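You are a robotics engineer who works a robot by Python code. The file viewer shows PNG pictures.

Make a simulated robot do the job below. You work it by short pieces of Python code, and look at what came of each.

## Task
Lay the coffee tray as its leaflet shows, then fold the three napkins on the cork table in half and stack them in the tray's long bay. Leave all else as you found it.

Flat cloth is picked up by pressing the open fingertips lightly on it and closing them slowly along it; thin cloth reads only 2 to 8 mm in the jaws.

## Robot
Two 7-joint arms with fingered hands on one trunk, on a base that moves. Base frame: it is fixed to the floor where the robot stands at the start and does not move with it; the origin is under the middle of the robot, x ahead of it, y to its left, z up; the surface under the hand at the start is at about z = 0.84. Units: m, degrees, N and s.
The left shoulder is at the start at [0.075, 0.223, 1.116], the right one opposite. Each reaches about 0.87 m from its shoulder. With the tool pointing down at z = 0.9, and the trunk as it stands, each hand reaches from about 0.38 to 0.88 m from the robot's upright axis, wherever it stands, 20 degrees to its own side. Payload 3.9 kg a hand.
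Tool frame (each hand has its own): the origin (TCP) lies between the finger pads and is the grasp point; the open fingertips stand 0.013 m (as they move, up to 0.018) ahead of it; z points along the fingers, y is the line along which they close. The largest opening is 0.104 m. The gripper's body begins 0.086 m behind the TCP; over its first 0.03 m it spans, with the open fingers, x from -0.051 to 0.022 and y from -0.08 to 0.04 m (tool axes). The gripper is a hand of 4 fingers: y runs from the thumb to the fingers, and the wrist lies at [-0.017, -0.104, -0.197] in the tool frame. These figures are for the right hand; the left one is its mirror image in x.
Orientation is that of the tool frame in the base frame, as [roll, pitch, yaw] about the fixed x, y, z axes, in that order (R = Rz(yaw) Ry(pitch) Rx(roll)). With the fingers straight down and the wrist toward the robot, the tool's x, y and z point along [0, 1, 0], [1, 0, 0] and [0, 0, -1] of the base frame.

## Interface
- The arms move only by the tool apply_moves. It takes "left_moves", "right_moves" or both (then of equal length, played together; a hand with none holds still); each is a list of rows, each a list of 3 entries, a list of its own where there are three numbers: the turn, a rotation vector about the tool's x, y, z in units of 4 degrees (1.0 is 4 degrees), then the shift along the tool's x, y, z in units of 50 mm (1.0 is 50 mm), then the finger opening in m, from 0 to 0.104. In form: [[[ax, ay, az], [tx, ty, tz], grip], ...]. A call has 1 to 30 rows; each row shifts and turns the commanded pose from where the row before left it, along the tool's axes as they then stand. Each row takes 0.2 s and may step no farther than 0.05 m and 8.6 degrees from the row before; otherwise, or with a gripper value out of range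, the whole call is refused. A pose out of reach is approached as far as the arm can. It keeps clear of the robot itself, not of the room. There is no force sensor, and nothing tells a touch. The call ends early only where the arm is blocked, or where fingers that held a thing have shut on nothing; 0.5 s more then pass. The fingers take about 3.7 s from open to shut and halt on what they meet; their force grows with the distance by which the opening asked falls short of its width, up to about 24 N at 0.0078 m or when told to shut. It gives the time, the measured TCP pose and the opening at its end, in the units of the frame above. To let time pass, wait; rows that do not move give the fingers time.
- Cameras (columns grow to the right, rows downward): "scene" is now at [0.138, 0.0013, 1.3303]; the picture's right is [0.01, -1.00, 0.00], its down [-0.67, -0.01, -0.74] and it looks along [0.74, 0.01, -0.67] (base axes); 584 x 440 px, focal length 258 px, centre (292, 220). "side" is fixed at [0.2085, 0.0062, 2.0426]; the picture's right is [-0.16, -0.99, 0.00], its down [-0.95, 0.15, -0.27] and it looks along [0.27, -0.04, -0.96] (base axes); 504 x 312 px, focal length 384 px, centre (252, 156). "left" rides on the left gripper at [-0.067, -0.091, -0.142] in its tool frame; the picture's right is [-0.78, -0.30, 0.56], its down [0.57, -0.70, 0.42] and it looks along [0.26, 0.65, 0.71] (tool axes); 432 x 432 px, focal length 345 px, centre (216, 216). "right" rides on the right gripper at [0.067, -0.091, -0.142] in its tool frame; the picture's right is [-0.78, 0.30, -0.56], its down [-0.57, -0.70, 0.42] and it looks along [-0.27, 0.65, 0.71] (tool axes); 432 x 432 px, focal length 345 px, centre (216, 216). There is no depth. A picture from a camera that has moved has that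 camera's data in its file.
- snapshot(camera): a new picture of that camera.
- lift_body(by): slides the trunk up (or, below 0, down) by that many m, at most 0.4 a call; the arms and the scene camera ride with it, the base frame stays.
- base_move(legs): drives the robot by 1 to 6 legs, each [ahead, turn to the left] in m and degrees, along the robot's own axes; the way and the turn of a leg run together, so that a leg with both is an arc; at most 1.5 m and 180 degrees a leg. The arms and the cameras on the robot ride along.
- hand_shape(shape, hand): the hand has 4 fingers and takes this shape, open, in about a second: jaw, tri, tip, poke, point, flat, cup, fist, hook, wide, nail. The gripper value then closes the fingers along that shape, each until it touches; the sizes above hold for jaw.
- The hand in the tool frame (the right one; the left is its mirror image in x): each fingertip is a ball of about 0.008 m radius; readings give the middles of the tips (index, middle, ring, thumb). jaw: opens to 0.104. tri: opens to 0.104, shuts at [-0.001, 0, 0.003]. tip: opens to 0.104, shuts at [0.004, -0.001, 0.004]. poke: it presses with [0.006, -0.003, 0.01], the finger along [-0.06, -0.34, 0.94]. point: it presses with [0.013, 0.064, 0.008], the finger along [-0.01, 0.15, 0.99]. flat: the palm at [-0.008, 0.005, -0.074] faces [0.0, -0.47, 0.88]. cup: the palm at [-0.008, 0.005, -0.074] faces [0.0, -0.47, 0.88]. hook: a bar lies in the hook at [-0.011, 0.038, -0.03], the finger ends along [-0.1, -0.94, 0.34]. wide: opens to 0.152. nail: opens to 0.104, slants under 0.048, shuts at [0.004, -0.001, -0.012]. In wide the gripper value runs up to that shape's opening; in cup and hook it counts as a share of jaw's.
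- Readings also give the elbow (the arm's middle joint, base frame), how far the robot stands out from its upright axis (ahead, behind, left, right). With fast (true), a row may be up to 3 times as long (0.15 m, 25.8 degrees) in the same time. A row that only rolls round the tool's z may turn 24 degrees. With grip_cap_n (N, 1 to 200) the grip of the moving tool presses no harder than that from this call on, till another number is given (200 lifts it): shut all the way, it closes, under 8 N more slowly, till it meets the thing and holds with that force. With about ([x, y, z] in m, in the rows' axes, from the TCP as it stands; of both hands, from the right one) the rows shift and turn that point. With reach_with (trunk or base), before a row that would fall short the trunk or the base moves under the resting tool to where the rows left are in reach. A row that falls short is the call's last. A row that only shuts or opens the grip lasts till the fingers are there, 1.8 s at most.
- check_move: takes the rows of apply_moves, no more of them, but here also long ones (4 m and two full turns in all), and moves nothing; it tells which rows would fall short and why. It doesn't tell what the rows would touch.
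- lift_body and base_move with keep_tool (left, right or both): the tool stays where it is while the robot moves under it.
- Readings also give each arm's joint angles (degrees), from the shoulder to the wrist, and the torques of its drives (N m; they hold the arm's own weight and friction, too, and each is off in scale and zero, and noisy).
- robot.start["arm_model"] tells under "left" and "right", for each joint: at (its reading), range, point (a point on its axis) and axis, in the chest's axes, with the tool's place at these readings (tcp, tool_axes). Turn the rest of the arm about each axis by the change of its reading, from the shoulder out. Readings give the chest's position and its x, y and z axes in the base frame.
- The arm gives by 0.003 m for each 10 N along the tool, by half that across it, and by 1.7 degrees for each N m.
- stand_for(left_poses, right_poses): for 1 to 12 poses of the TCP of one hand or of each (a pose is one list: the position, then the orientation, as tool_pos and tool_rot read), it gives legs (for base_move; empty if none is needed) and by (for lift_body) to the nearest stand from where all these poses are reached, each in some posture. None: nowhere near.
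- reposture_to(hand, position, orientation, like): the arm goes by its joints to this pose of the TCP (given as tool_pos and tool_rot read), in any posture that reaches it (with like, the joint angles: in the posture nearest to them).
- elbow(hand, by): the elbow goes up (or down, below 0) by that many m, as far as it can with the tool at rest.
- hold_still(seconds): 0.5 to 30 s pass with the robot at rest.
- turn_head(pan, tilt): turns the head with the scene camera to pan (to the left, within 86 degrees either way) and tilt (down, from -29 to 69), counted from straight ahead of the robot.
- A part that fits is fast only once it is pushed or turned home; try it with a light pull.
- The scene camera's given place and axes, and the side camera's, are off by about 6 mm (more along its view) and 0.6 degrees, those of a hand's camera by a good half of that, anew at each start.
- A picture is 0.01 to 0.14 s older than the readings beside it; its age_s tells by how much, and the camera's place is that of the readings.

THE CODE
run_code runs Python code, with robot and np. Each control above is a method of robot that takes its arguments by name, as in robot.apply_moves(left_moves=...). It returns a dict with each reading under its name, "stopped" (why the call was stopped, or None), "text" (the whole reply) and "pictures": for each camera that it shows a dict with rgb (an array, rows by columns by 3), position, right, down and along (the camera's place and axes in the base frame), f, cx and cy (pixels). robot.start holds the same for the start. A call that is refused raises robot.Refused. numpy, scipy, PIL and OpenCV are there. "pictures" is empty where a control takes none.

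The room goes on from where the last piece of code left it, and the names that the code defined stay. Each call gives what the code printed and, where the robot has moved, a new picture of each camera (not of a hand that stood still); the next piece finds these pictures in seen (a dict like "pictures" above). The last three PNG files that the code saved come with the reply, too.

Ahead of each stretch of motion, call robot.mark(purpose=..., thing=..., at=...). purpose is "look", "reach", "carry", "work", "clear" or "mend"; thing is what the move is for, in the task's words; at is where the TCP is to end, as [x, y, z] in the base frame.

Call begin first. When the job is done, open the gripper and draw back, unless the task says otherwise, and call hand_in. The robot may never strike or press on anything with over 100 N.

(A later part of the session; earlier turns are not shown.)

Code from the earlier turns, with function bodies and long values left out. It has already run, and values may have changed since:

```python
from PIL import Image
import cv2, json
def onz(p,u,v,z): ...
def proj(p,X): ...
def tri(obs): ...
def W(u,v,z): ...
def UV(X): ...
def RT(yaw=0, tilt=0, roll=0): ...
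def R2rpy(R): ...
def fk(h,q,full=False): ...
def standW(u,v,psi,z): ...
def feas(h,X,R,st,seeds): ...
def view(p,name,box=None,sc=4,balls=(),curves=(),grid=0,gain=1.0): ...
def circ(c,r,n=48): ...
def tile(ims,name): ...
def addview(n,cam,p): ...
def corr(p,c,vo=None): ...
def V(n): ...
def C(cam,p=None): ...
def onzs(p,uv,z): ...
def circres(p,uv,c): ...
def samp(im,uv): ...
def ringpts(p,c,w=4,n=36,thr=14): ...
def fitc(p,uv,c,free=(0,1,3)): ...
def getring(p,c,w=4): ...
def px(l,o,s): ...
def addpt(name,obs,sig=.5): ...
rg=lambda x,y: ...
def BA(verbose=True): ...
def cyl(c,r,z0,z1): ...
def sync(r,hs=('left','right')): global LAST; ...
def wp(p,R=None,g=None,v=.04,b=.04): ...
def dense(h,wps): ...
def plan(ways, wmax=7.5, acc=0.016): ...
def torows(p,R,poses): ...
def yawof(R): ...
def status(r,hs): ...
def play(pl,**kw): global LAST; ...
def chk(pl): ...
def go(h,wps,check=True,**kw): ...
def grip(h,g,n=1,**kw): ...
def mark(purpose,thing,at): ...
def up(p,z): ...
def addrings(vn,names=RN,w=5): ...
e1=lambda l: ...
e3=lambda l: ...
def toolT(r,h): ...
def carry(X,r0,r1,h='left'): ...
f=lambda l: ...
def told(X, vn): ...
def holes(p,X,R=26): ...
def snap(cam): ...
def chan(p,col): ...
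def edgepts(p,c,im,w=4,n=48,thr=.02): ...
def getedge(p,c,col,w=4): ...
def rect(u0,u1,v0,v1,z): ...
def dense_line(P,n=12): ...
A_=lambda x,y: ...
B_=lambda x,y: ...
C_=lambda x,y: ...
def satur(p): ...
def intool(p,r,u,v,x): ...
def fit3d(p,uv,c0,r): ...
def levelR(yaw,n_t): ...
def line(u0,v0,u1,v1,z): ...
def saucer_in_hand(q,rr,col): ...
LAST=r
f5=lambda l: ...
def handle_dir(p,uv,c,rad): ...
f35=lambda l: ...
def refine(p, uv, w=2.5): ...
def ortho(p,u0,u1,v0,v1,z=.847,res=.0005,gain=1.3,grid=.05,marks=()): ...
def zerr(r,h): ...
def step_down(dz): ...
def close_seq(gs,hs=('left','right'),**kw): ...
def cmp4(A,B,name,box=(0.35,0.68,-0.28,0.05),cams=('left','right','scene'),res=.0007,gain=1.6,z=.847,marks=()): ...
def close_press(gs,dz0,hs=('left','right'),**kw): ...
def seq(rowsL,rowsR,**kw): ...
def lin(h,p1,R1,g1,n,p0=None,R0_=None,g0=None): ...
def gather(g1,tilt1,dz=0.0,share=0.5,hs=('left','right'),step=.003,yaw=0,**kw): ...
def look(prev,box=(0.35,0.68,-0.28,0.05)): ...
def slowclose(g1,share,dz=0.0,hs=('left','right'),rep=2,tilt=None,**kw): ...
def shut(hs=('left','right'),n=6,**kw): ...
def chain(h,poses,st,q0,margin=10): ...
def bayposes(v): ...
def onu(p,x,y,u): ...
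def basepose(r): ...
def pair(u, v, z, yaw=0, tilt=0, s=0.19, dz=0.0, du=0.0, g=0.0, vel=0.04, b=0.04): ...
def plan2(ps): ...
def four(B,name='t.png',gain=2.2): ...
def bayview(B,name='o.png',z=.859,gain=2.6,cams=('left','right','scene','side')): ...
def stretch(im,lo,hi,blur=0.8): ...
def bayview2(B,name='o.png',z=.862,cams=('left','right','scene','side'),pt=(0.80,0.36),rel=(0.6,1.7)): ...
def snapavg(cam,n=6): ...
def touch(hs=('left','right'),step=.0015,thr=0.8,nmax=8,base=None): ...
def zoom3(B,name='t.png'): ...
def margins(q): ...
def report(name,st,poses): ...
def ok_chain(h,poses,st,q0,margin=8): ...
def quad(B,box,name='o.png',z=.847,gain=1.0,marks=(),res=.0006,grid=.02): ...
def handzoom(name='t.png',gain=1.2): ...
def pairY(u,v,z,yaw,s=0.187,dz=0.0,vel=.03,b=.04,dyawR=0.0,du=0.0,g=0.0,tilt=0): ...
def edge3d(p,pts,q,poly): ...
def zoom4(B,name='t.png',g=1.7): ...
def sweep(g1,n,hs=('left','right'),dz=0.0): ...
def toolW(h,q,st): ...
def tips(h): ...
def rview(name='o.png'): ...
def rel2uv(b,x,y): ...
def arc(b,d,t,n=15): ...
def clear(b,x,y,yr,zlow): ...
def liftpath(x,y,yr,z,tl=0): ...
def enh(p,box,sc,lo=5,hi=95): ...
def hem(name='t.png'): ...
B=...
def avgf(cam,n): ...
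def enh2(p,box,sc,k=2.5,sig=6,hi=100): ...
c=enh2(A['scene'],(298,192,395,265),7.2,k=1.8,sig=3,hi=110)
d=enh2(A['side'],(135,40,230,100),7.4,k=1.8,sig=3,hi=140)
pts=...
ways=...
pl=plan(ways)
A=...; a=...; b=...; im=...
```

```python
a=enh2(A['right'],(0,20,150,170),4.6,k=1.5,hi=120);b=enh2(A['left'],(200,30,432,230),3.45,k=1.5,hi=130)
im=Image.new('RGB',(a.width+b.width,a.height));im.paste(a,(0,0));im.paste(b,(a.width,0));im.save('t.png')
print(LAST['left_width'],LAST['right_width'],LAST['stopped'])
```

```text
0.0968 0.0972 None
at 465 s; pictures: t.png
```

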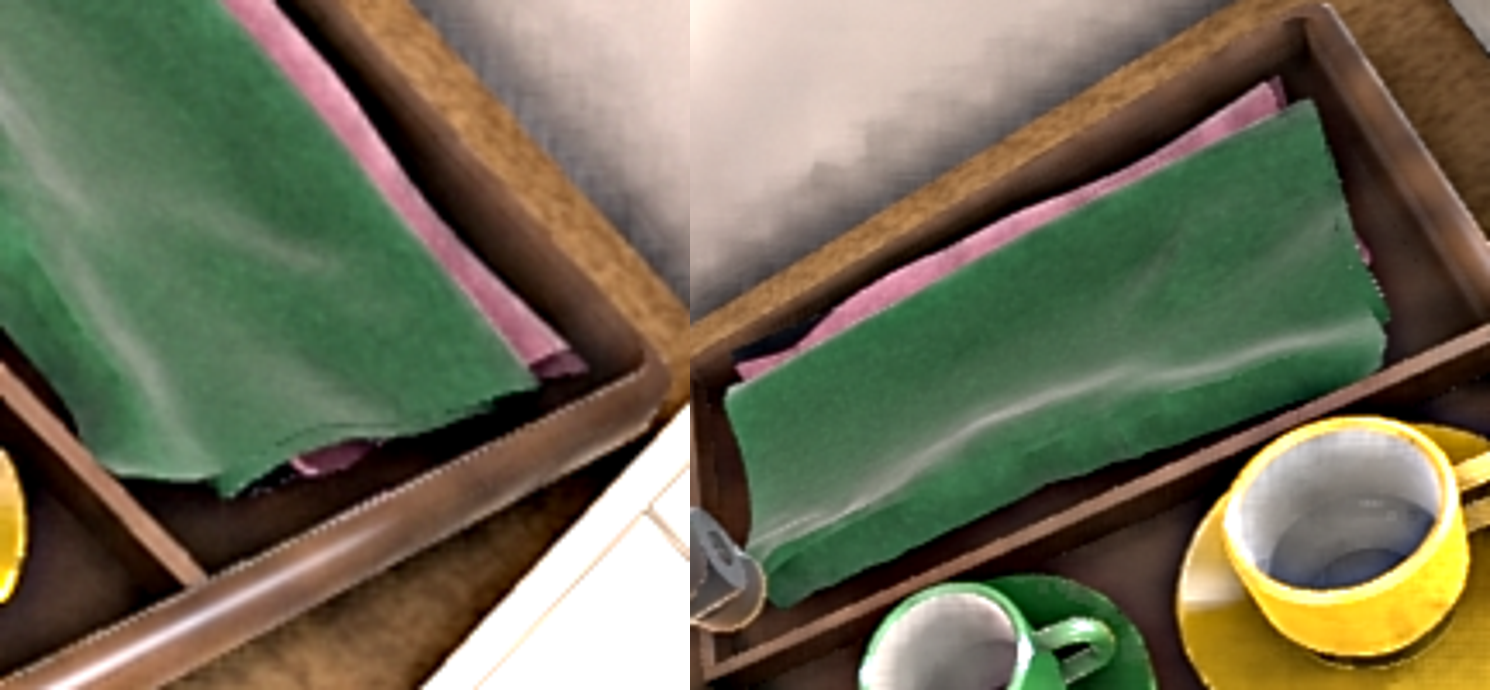

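```python
for z in (.859,.863):
    print(z,'bottom',UV(onz(A['right'],226/4.6,20+497/4.6,z)),'top (last seen)',UV(onz(A['right'],108/4.6,20+472/4.6,z)))
X,r=tri([(A['right'],226/4.6,20+497/4.6),(A['left'],200+(1389-690)/3.45,30+322/3.45)]);print(UV(X),r)
```

```text
0.859 bottom [0.7594 0.2387 0.859 ] top (last seen) [0.7395 0.2561 0.859 ]
0.863 bottom [0.7567 0.2368 0.863 ] top (last seen) [0.737 0.254 0.863]
[0.7571 0.2374 0.8612] [[-0.4, 0.4], [-0.3, -0.5]]
at 465 s; pictures: none, as the robot has not moved
```

```python
poly=np.array([(70,113),(58.7,115.7),(48.9,121.1),(43.5,123.5),(34.8,124.1),(23.5,122.6),(15,121)])
pts=[(166.2,332.7),(163.7,343.3),(158.8,353.8),(154,360.6),(148.8,365)]
for x,y in pts:
    best=None
    for z in np.arange(0.85,0.90,0.0005):
        X=onz(B['right'],x,y,z);s=proj(A['right'],X)
        d=min(np.linalg.norm(s-(a+np.clip((s-a)@(b-a)/((b-a)@(b-a)),0,1)*(b-a))) for a,b in zip(poly[:-1],poly[1:]))
        if best is None or d<best[0]: best=(d,X,s)
    print(UV(best[1]),round(best[0],2),np.round(best[2],1))
# reference: bottom corner and wall top junction in the same two pictures
X,r=tri([(B['right'],165.3,340.2),(A['right'],226/4.6,20+497/4.6)]);print('bottom corner',UV(X),r)
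X,r=tri([(B['right'],181,387.5),(A['right'],207/4.6,20+579/4.6)]);print('wall top end',UV(X),r)
a=view(B['right'],None,(110,310,200,400),7.5,gain=2.0,grid=10);b=view(A['right'],None,(0,80,90,170),7.5,gain=1.8,grid=10)
im=Image.new('RGB',(a.width+b.width,a.height));im.paste(a,(0,0));im.paste(b,(a.width,0));im.save('t.png')
```

```text
[0.7614 0.2442 0.8635] 0.02 [ 48.  121.5]
[0.7532 0.2434 0.8655] 0.1 [ 43.  123.4]
[0.7445 0.2446 0.868 ] 0.05 [ 36.2 124. ]
[0.7386 0.2464 0.8695] 0.15 [ 30.8 123.7]
[0.7343 0.249  0.8705] 0.16 [ 25.8 122.7]
bottom corner [0.7592 0.2396 0.8576] [[1.2, -0.9], [-1.0, 0.2]]
wall top end [0.7327 0.2183 0.8676] [[0.7, -0.6], [-0.6, 0.1]]
at 465 s; pictures: t.png
```

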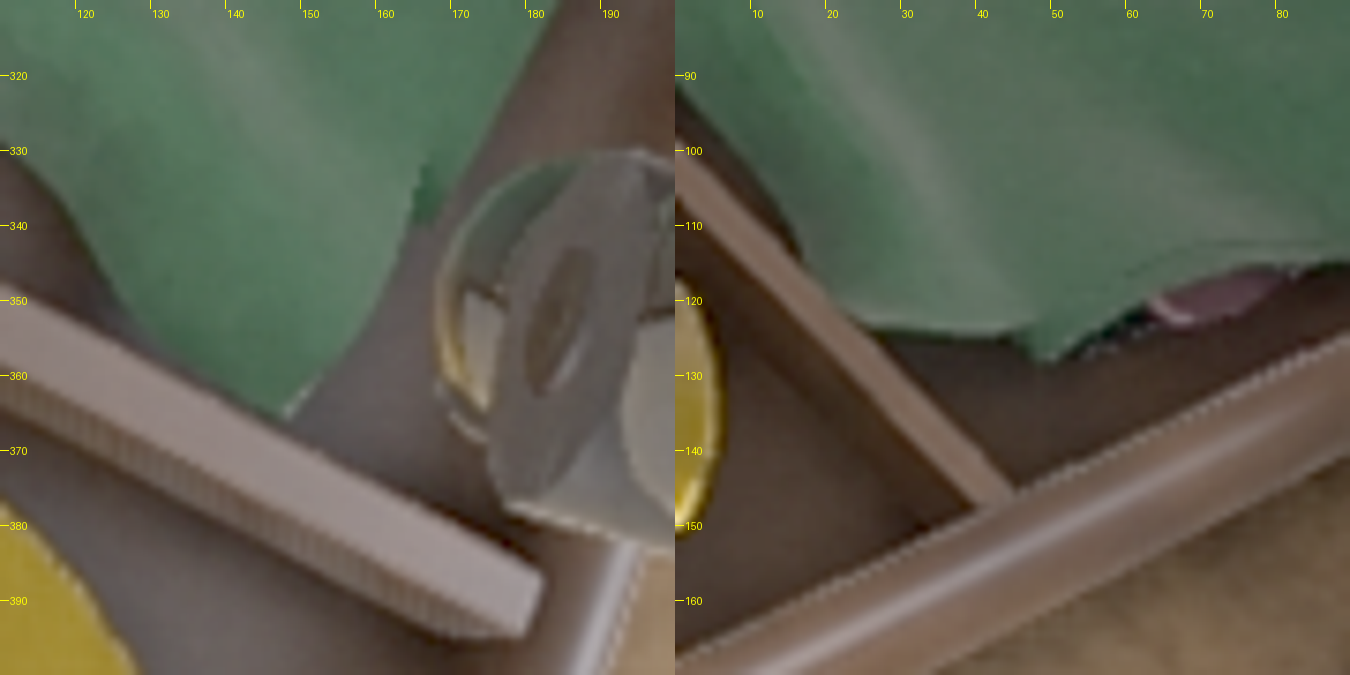

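Request:
hand_in()

```text
Handed in.
```

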